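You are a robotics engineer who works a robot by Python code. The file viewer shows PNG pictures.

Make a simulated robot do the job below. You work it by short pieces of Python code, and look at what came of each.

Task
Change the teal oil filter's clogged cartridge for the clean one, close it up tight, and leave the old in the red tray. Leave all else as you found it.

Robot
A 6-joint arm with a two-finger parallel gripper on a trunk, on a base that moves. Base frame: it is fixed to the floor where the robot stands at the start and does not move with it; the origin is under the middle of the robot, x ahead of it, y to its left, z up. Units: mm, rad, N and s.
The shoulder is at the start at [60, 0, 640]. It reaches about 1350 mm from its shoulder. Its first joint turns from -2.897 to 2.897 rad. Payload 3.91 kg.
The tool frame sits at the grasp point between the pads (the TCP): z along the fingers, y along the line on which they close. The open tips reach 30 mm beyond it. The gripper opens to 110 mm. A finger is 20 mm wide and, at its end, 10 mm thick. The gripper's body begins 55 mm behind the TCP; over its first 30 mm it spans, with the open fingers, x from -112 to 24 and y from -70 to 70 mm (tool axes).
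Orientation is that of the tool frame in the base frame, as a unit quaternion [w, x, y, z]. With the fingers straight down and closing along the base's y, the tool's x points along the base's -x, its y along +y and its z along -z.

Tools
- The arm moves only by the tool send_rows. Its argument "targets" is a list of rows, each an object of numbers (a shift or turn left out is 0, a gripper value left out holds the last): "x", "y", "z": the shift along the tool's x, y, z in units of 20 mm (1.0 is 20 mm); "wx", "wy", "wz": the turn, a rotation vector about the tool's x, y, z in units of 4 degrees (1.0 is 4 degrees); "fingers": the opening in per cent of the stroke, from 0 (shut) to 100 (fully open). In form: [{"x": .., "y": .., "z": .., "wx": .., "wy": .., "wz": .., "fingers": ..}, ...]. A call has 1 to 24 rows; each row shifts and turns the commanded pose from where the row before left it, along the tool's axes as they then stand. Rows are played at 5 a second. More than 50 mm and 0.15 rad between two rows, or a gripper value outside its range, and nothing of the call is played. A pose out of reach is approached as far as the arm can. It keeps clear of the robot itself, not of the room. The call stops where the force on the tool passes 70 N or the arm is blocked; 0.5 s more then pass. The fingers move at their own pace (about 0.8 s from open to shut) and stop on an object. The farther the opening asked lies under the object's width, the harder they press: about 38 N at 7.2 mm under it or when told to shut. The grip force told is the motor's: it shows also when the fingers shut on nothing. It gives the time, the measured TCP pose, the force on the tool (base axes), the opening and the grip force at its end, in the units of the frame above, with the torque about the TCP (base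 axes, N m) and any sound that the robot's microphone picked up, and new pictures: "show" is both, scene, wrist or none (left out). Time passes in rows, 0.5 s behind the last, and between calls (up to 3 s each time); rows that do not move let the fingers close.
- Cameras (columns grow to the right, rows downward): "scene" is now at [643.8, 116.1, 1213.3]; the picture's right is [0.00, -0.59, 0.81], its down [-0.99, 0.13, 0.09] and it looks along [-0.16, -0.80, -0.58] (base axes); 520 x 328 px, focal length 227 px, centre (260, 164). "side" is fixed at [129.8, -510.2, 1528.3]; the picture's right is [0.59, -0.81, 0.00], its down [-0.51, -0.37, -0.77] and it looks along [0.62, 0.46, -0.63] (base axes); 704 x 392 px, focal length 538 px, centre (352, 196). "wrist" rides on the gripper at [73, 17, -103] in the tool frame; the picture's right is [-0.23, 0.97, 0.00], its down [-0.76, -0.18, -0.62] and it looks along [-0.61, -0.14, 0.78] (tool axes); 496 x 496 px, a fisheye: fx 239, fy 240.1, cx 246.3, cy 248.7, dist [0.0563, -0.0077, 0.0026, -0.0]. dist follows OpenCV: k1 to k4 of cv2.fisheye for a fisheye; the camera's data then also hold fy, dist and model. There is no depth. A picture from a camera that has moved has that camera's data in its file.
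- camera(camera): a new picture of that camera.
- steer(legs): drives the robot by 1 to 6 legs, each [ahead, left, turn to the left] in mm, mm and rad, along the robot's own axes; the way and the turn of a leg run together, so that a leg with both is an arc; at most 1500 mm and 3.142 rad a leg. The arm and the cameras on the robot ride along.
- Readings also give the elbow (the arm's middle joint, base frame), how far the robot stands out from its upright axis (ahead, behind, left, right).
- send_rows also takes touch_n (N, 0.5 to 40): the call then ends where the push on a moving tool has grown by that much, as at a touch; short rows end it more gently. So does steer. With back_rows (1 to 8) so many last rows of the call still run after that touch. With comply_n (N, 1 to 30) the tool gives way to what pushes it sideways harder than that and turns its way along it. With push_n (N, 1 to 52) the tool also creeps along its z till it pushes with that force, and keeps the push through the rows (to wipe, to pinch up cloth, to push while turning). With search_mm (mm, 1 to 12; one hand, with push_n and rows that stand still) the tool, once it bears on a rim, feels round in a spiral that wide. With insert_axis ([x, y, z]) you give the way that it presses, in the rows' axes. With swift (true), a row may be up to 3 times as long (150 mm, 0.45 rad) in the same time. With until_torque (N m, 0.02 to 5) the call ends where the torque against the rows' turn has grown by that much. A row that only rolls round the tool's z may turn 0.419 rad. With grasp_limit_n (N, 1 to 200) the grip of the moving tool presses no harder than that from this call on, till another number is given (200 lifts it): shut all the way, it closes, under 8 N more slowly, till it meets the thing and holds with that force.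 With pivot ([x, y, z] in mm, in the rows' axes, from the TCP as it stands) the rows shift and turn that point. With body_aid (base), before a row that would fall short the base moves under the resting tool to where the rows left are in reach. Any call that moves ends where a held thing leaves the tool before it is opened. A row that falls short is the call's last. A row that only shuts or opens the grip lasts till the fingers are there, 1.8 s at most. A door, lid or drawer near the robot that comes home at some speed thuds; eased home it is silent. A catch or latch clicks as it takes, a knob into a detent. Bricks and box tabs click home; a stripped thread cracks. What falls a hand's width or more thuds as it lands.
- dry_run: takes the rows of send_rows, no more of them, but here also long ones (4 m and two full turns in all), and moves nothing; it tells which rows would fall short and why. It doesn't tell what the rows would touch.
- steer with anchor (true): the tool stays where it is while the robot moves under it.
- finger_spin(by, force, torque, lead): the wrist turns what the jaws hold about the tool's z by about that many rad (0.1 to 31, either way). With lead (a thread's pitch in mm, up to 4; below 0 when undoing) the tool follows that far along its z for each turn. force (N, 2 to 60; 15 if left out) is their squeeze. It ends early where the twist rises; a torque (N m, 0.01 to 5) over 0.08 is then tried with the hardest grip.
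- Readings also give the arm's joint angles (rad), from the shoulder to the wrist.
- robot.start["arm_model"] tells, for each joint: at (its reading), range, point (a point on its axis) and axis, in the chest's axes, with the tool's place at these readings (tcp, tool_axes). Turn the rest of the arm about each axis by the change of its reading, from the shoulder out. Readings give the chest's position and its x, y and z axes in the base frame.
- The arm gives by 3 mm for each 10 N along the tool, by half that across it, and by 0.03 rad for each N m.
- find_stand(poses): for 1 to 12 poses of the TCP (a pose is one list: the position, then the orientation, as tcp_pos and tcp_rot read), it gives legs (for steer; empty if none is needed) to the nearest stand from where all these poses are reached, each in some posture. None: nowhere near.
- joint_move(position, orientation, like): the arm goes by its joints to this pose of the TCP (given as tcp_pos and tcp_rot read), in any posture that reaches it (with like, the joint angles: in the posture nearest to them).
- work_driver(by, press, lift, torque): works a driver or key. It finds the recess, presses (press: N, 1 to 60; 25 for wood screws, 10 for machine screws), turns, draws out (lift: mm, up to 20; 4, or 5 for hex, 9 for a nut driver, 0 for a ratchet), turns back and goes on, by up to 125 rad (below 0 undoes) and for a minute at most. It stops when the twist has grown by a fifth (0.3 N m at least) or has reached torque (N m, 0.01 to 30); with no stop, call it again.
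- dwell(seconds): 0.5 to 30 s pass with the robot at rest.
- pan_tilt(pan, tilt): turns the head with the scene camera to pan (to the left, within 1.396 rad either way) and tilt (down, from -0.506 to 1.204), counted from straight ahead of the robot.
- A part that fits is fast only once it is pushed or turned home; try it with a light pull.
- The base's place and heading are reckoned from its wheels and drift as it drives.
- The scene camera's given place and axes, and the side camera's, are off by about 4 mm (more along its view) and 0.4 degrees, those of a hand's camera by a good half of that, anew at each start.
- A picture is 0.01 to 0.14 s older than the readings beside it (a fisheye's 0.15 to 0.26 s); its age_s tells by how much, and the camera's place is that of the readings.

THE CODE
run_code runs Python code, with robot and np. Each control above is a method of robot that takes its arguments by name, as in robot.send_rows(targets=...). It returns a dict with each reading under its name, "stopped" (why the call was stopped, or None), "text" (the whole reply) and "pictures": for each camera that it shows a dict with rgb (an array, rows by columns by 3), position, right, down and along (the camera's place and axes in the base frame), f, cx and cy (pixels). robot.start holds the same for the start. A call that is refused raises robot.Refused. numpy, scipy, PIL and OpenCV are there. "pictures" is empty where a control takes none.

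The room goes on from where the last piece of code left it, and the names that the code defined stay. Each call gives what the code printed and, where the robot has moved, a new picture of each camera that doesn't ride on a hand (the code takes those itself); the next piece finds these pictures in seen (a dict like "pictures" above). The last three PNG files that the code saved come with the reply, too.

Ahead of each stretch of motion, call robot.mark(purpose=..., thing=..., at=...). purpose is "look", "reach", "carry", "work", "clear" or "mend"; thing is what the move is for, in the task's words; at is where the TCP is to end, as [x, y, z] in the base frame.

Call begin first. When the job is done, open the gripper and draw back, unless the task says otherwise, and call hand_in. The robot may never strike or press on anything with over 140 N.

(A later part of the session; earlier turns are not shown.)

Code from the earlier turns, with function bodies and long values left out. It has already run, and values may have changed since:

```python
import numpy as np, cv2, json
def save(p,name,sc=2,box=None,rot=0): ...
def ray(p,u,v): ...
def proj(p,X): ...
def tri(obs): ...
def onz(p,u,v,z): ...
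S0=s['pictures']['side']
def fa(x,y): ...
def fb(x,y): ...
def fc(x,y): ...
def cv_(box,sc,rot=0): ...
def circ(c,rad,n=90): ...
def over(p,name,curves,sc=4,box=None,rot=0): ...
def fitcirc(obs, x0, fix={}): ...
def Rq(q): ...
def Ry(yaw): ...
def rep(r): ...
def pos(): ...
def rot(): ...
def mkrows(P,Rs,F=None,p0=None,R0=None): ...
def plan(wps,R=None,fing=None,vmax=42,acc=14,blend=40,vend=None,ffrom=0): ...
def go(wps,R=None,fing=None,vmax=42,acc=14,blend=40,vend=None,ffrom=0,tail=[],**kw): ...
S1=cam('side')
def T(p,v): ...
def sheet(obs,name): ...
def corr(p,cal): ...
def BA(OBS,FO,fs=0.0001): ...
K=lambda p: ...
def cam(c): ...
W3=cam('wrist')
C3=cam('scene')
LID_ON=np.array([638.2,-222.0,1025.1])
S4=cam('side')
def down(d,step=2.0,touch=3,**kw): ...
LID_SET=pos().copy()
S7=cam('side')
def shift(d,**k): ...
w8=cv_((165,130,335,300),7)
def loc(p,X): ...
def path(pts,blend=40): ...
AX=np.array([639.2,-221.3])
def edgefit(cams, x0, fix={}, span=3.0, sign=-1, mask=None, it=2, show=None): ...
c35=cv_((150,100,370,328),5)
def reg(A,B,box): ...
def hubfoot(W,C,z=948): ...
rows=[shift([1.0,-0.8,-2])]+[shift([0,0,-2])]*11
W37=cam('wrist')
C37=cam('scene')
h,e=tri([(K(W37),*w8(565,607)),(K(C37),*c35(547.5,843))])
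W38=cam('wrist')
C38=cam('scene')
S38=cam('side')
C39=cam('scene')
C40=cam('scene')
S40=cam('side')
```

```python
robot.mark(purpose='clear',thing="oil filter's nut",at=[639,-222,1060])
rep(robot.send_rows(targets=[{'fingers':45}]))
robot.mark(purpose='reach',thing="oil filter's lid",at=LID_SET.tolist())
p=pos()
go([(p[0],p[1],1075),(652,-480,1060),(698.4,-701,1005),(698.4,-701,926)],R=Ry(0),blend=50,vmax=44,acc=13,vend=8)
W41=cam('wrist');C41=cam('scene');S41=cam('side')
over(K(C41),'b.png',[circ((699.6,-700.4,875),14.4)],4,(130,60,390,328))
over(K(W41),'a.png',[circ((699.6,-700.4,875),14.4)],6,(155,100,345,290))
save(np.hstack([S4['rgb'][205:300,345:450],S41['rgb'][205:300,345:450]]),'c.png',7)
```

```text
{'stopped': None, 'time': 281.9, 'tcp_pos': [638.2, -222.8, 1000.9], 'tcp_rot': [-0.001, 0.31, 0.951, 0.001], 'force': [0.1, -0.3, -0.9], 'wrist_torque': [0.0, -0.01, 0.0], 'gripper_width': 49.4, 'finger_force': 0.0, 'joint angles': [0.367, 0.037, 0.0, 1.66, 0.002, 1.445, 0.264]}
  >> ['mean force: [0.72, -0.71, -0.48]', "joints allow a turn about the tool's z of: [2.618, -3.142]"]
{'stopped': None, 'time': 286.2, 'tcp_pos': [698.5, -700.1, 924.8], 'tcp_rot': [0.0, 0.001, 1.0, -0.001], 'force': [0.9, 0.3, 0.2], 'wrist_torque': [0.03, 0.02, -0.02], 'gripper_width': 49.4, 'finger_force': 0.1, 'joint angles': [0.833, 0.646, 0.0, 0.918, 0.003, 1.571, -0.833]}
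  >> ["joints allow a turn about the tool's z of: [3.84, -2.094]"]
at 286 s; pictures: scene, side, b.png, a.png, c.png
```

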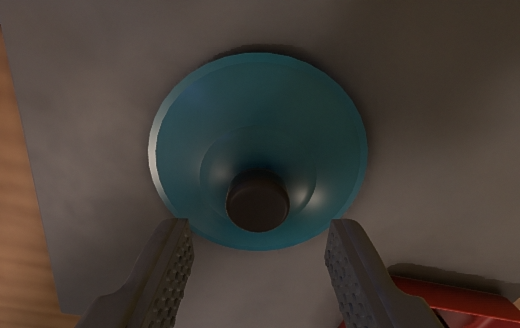

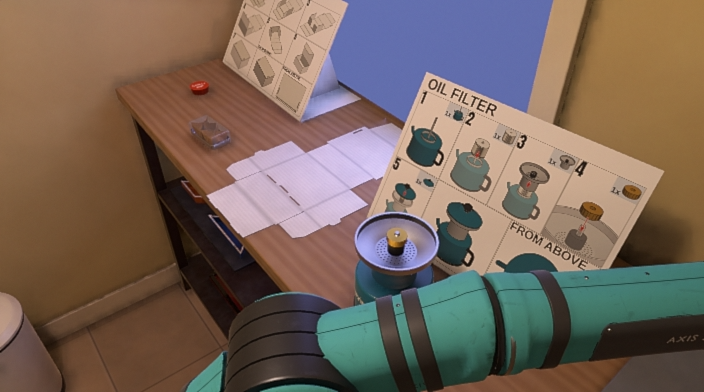

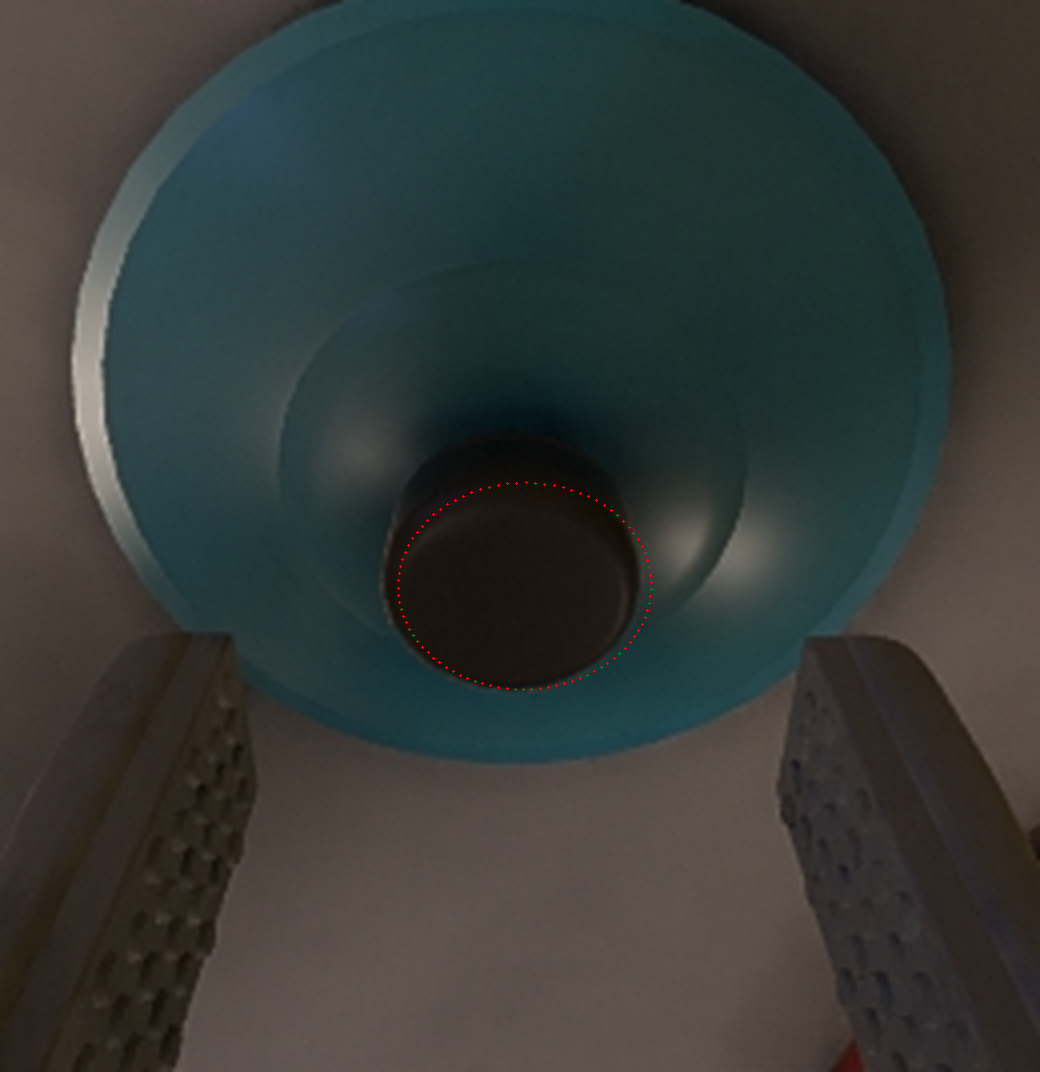

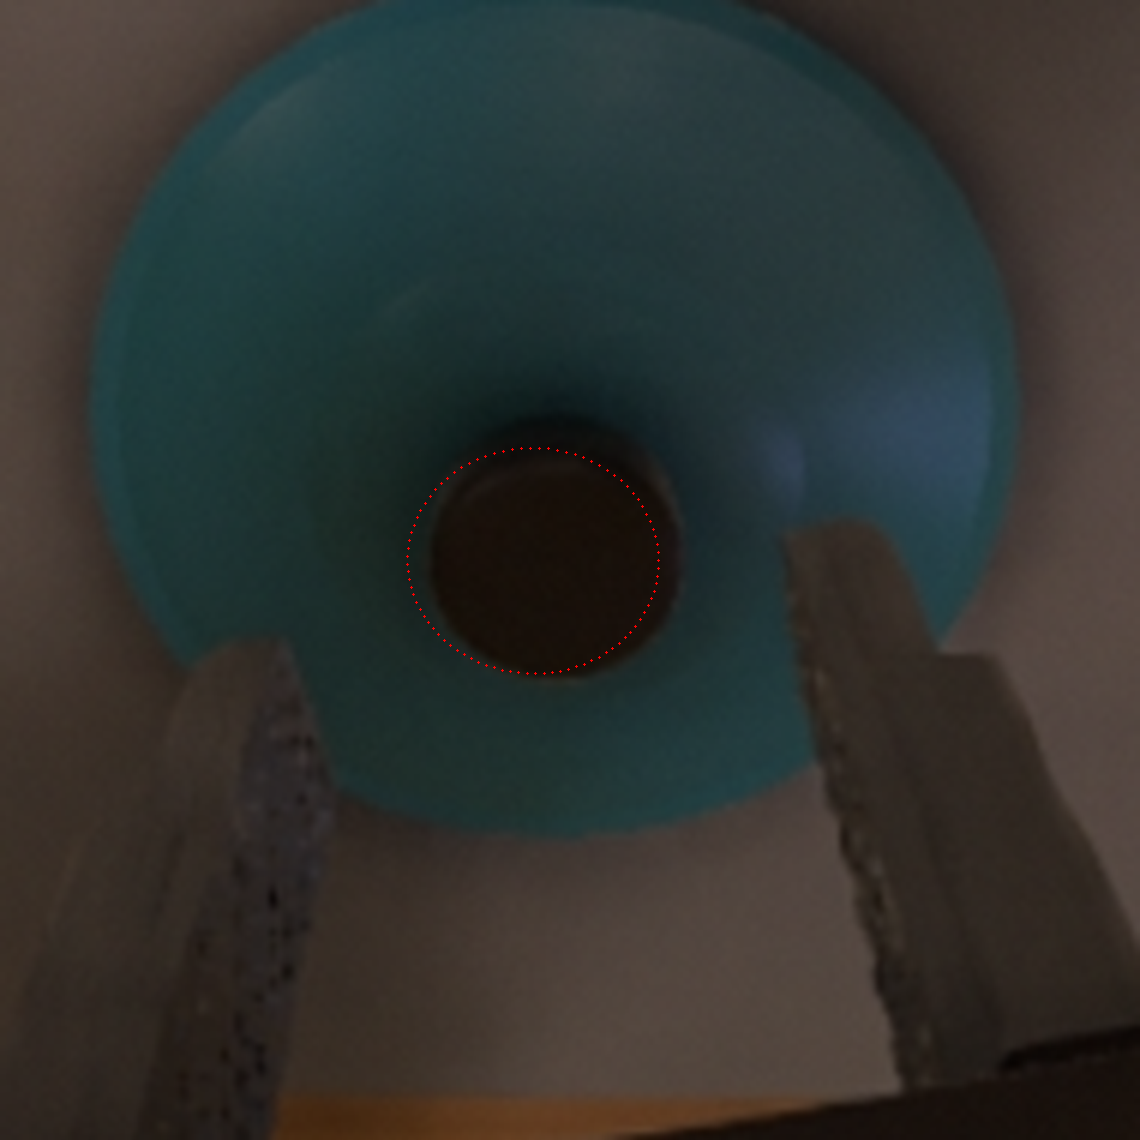

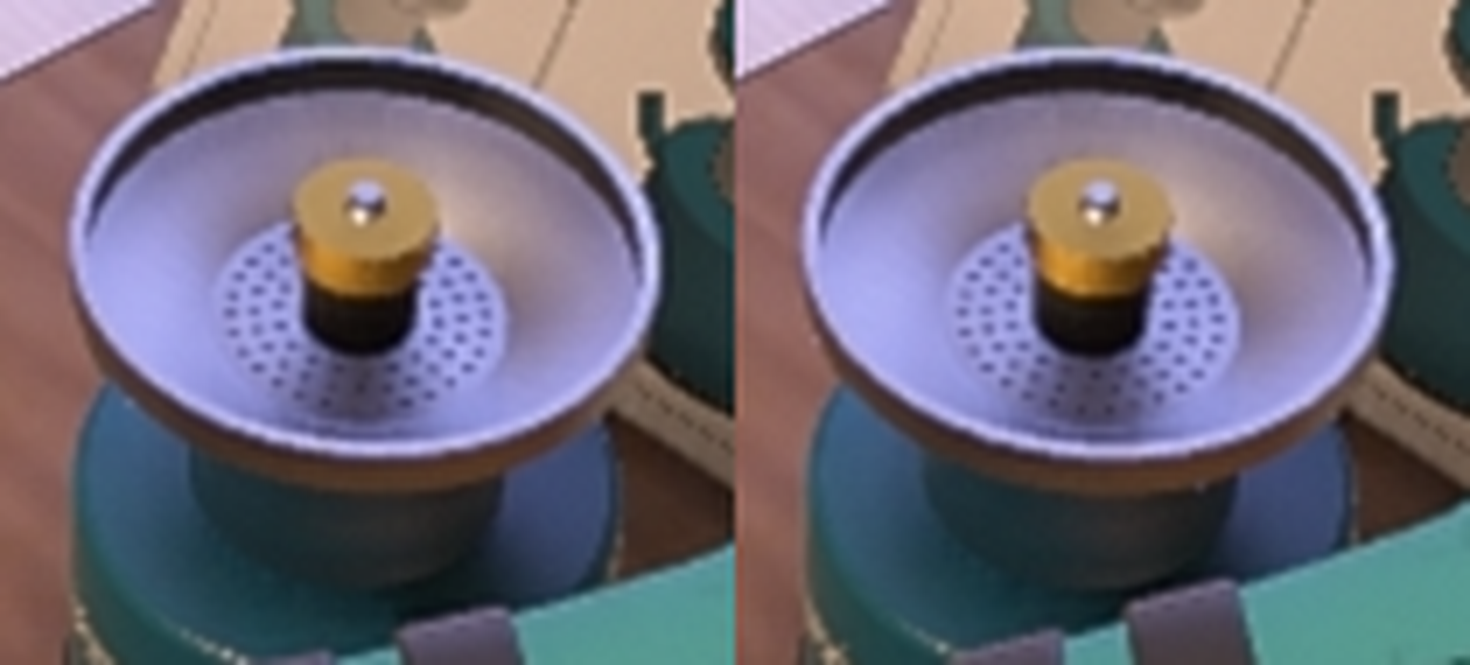

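```python
go([(699,-699,890)],R=Ry(0),vmax=14,acc=7,vend=4)
rep(robot.send_rows(targets=[{'fingers':0}],grasp_limit_n=25))
robot.mark(purpose='carry',thing="oil filter's lid",at=LID_ON.tolist())
p=pos()
go([(p[0],p[1],1000),(652,-480,1080),(638.5,-221.8,1092),(638.5,-221.8,1046)],R=Ry(0),blend=50,vmax=44,acc=12,vend=7)
W42=cam('wrist');C42=cam('scene');S42=cam('side')
aw=list(range(95,260,8));ac=list(range(-85,86,8))
print('lid0',edgefit([(K(W3),aw),(K(C3),ac)],[639.7,-221.3,975,64],span=8,sign=1,it=3))
p=pos()
print('lid',edgefit([(K(W42),aw),(K(C42),ac)],[p[0]+1,p[1]+.5,p[2]-50.5,64],span=8,sign=1,it=3))
save(S42,'c.png',7,(340,160,460,345))
```

```text
{'stopped': None, 'time': 287.6, 'tcp_pos': [699.3, -700.1, 891.1], 'tcp_rot': [0.0, 0.001, 1.0, -0.001], 'force': [-0.5, -0.6, 0.4], 'wrist_torque': [-0.01, 0.02, 0.0], 'gripper_width': 49.4, 'finger_force': 0.2, 'joint angles': [0.833, 0.644, 0.0, 0.984, 0.003, 1.506, -0.833]}
  >> ["joints allow a turn about the tool's z of: [3.84, -2.094]"]
{'stopped': None, 'time': 289.7, 'tcp_pos': [699.0, -700.0, 891.4], 'tcp_rot': [0.001, -0.001, 1.0, 0.002], 'force': [0.3, 0.7, 0.9], 'wrist_torque': [-0.04, 0.02, 0.01], 'gripper_width': 29.0, 'finger_force': 22.9, 'joint angles': [0.833, 0.644, 0.0, 0.984, 0.005, 1.51, -0.834]}
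  >> ['mean force: [-0.09, -0.11, 0.32]', "joints allow a turn about the tool's z of: [3.84, -2.094]"]
{'stopped': None, 'time': 294.5, 'tcp_pos': [640.6, -219.8, 1045.0], 'tcp_rot': [0.0, -0.001, 1.0, -0.001], 'force': [0.0, 0.6, -1.7], 'wrist_torque': [0.0, -0.04, 0.01], 'gripper_width': 29.0, 'finger_force': 22.3, 'joint angles': [0.363, 0.037, 0.0, 1.58, -0.002, 1.522, -0.363]}
  >> ["joints allow a turn about the tool's z of: [3.316, -2.618]"]
lid0 (array([ 639.6, -221. ,  974.1,   64.4]), 0.94, 43)
lid (array([ 640.4, -219.8,  993.6,   64. ]), 0.87, 43)
at 295 s; pictures: scene, side, c.png
```

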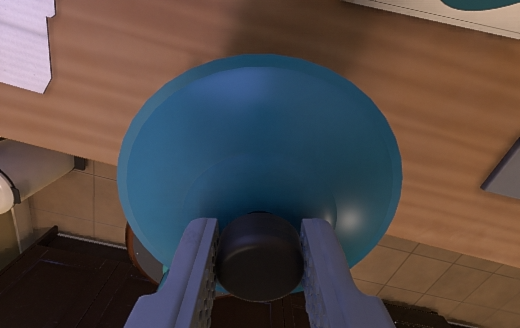

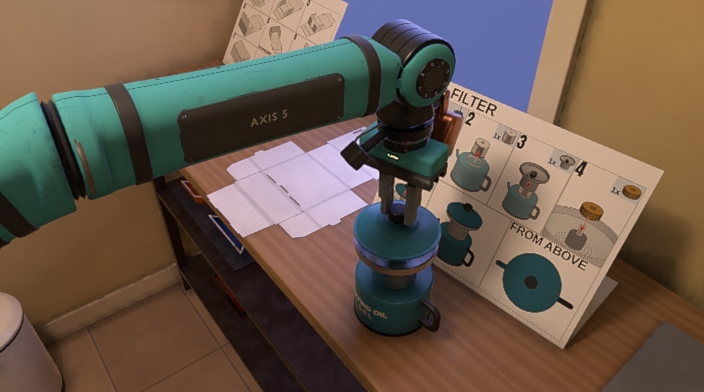

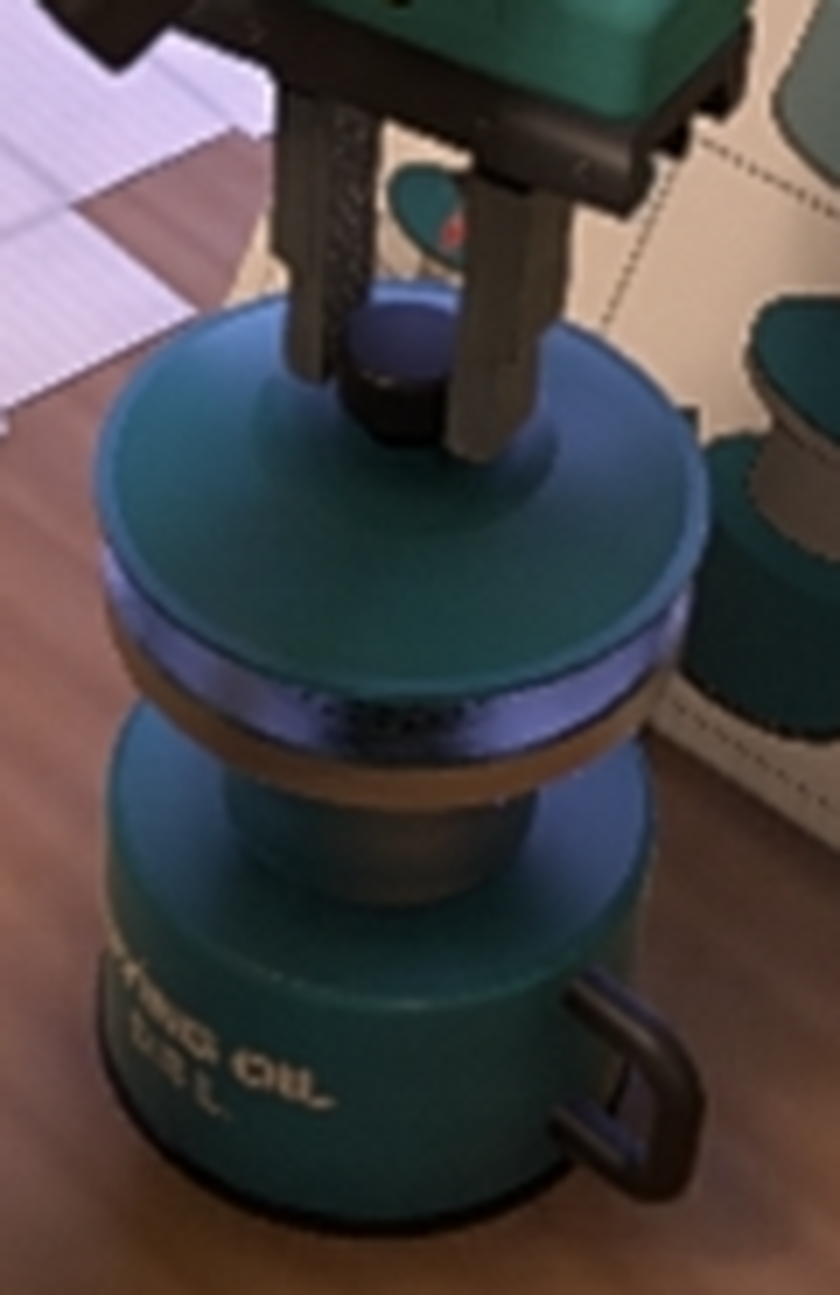

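```python
rows=[shift([-1.2,-1.2,-3])]+[shift([0,0,-2.5])]*4+[shift([0,0,-2])]*8
rep(robot.send_rows(targets=rows,touch_n=6))
W43=cam('wrist');C43=cam('scene');S43=cam('side')
p=pos()
print('lid',edgefit([(K(W43),aw),(K(C43),ac)],[p[0],p[1],p[2]-51,64],span=8,sign=1,it=3))
print(reg(S1,S43,(365,250,430,280)))
save(np.hstack([S1['rgb'][195:345,340:460],S43['rgb'][195:345,340:460]]),'c.png',6)
```

```text
{'stopped': "stopped in row 11: the force on the tool changed by as much as was asked; the commanded pose now lies on the row's line, as far along as the tool got", 'time': 297.2, 'tcp_pos': [638.5, -221.0, 1025.7], 'tcp_rot': [-0.001, 0.0, 1.0, 0.0], 'force': [1.4, -0.4, -0.3], 'wrist_torque': [-0.03, 0.01, -0.03], 'gripper_width': 29.0, 'finger_force': 22.5, 'joint angles': [0.367, 0.033, 0.0, 1.618, 0.002, 1.489, -0.368]}
  >> ["joints allow a turn about the tool's z of: [3.316, -2.618]", "stopped in row 11: the force on the tool changed by as much as was asked; the commanded pose now lies on the row's line, as far along as the tool got"]
lid (array([ 638.3, -220.2,  975.2,   63.8]), 0.57, 43)
(0.912, array([-0.82,  0.27], dtype=float32))
at 297 s; pictures: scene, side, c.png
```

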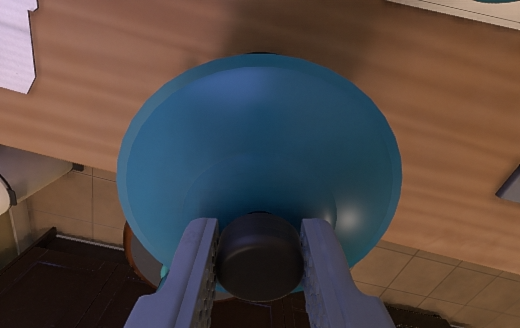

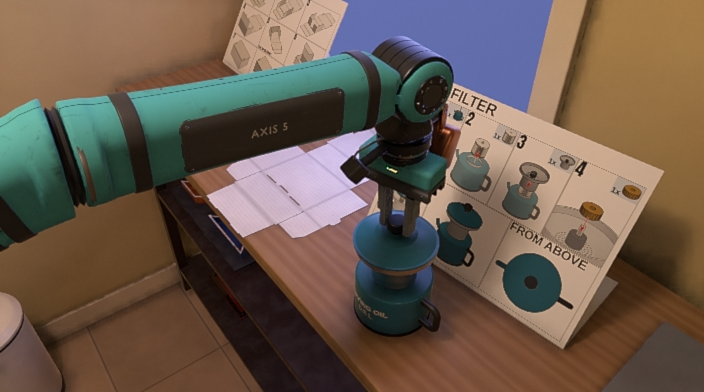

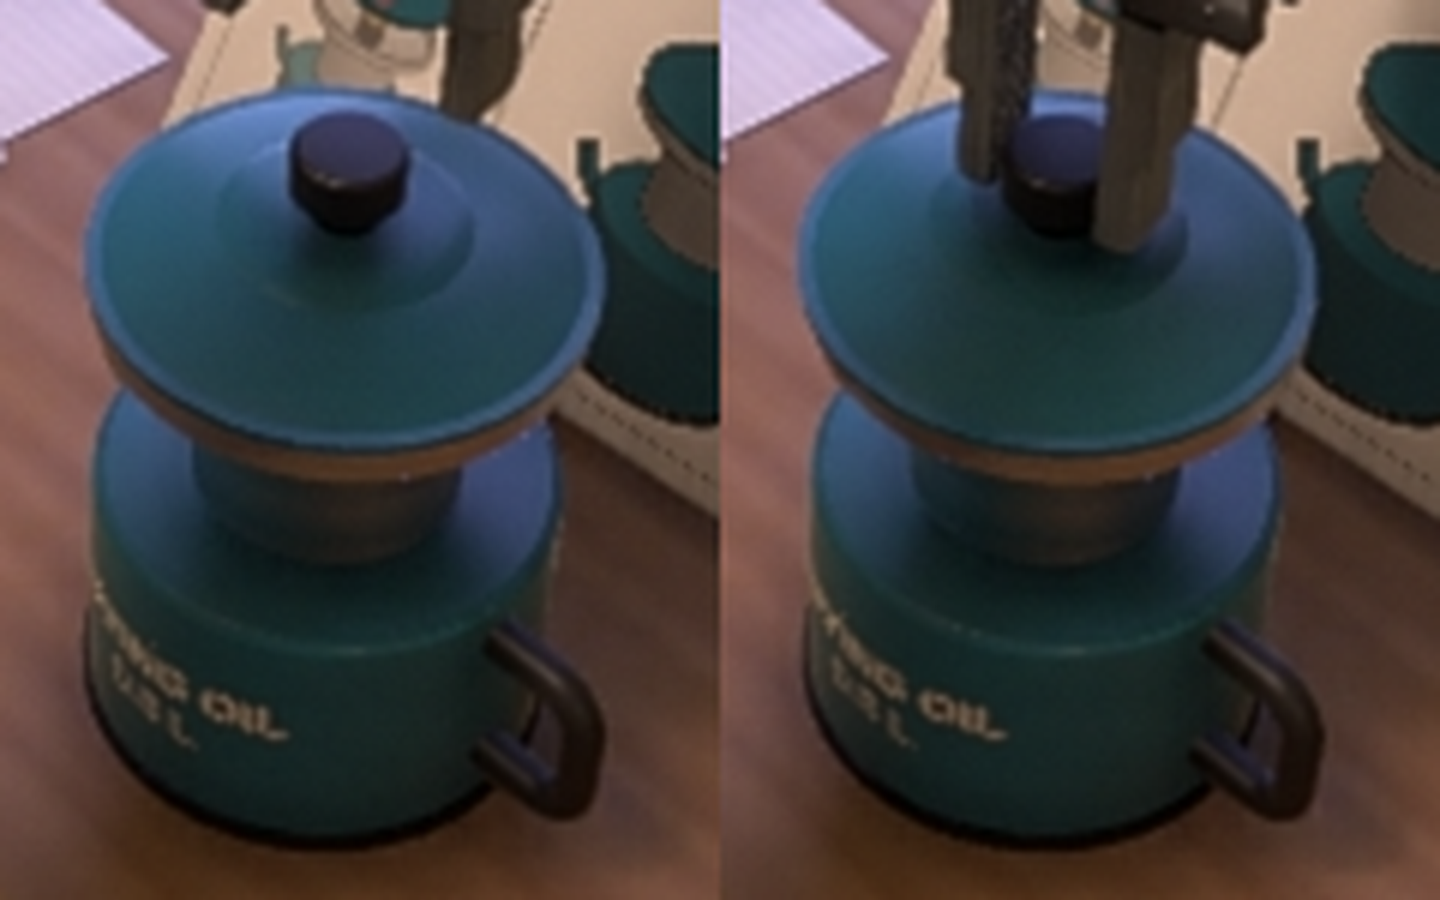

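```python
robot.mark(purpose='clear',thing="oil filter",at=[545,-290,1160])
rep(robot.send_rows(targets=[{'fingers':60}]))
p=pos()
go([(p[0],p[1],1110),(545,-290,1160)],R=Ry(0),fing=100,blend=35,vmax=40,acc=13)
W44=cam('wrist');C44=cam('scene');S44=cam('side')
print(reg(S0,S44,(360,205,440,262)),reg(S0,S44,(355,290,445,340)),reg(S0,S44,(480,120,640,250)))
save(np.hstack([S0['rgb'][195:345,340:460],S44['rgb'][195:345,340:460]]),'c.png',6)
save(W44,'a.png',2)
```

```text
{'stopped': None, 'time': 297.7, 'tcp_pos': [638.5, -220.8, 1025.4], 'tcp_rot': [-0.001, 0.0, 1.0, 0.0], 'force': [-0.6, -0.2, -0.2], 'wrist_torque': [-0.01, 0.0, 0.02], 'gripper_width': 65.6, 'finger_force': 0.1, 'joint angles': [0.367, 0.033, 0.0, 1.618, 0.002, 1.489, -0.368]}
  >> ['mean force: [-0.04, -0.09, -0.29]', "joints allow a turn about the tool's z of: [3.316, -2.618]"]
{'stopped': None, 'time': 299.8, 'tcp_pos': [542.3, -290.9, 1160.5], 'tcp_rot': [0.002, -0.001, 1.0, -0.001], 'force': [0.6, 0.4, -0.3], 'wrist_torque': [0.02, 0.0, 0.02], 'gripper_width': 109.5, 'finger_force': 0.1, 'joint angles': [0.543, -0.033, 0.0, 1.443, 0.0, 1.724, -0.545]}
  >> ["joints allow a turn about the tool's z of: [3.491, -2.443]"]
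(0.968, array([-0.59,  0.48], dtype=float32)) (0.978, array([-0.13,  0.09], dtype=float32)) (0.915, array([ 0.02, -0.03], dtype=float32))
at 300 s; pictures: scene, side, c.png, a.png
```

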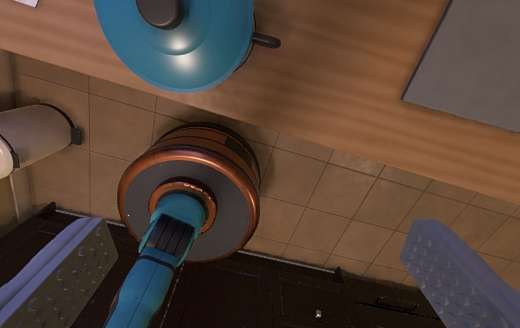

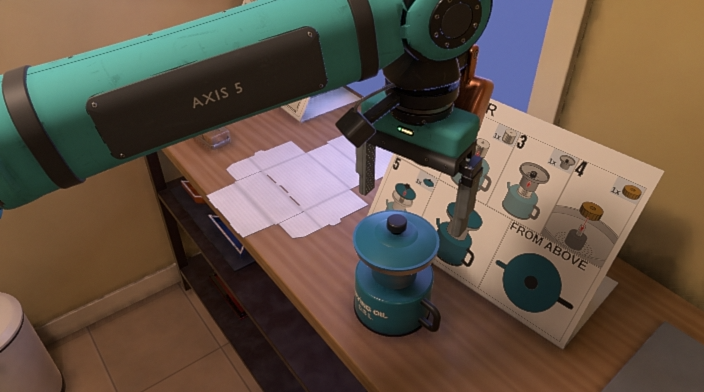

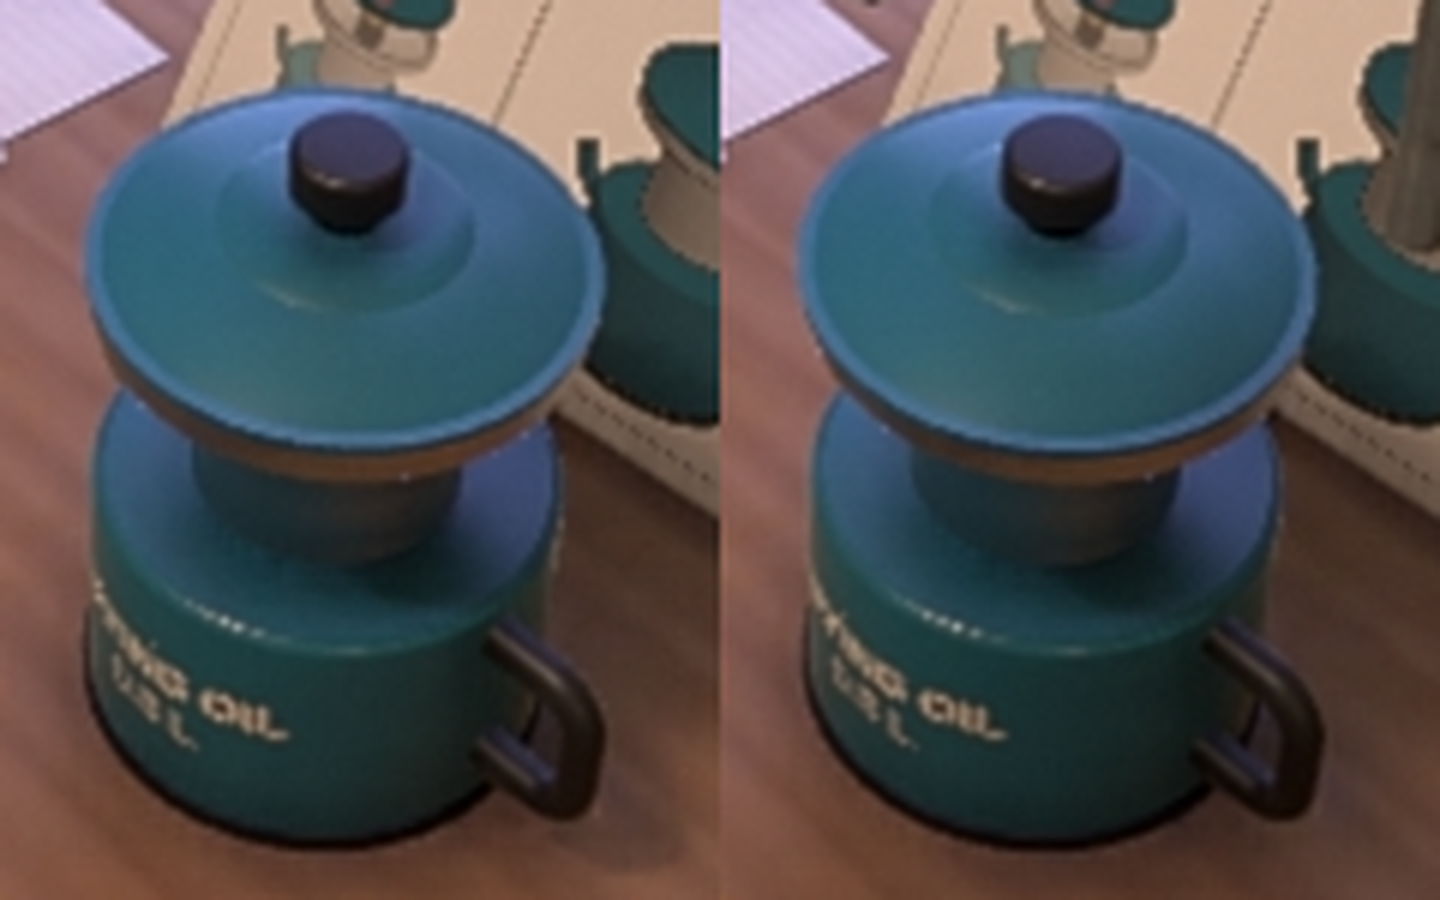

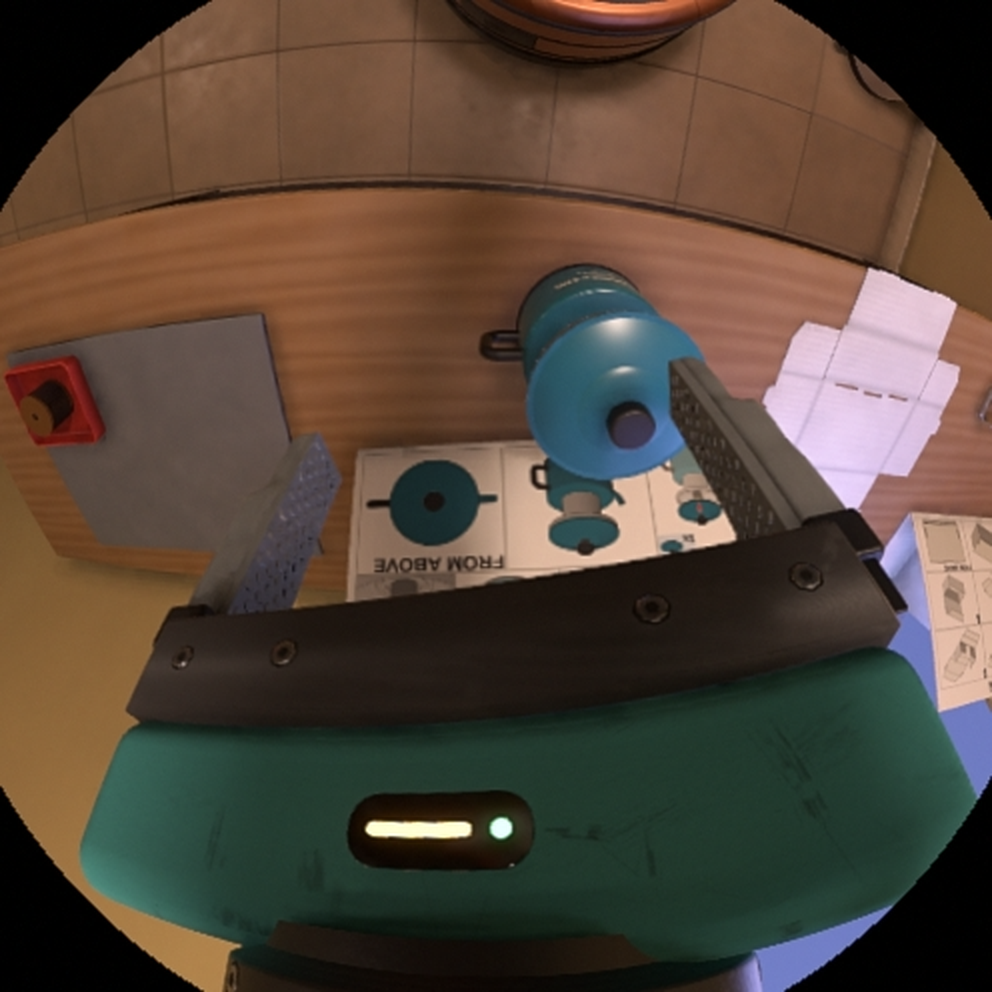

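Request:
hand_in()

```text
Handed in.
```

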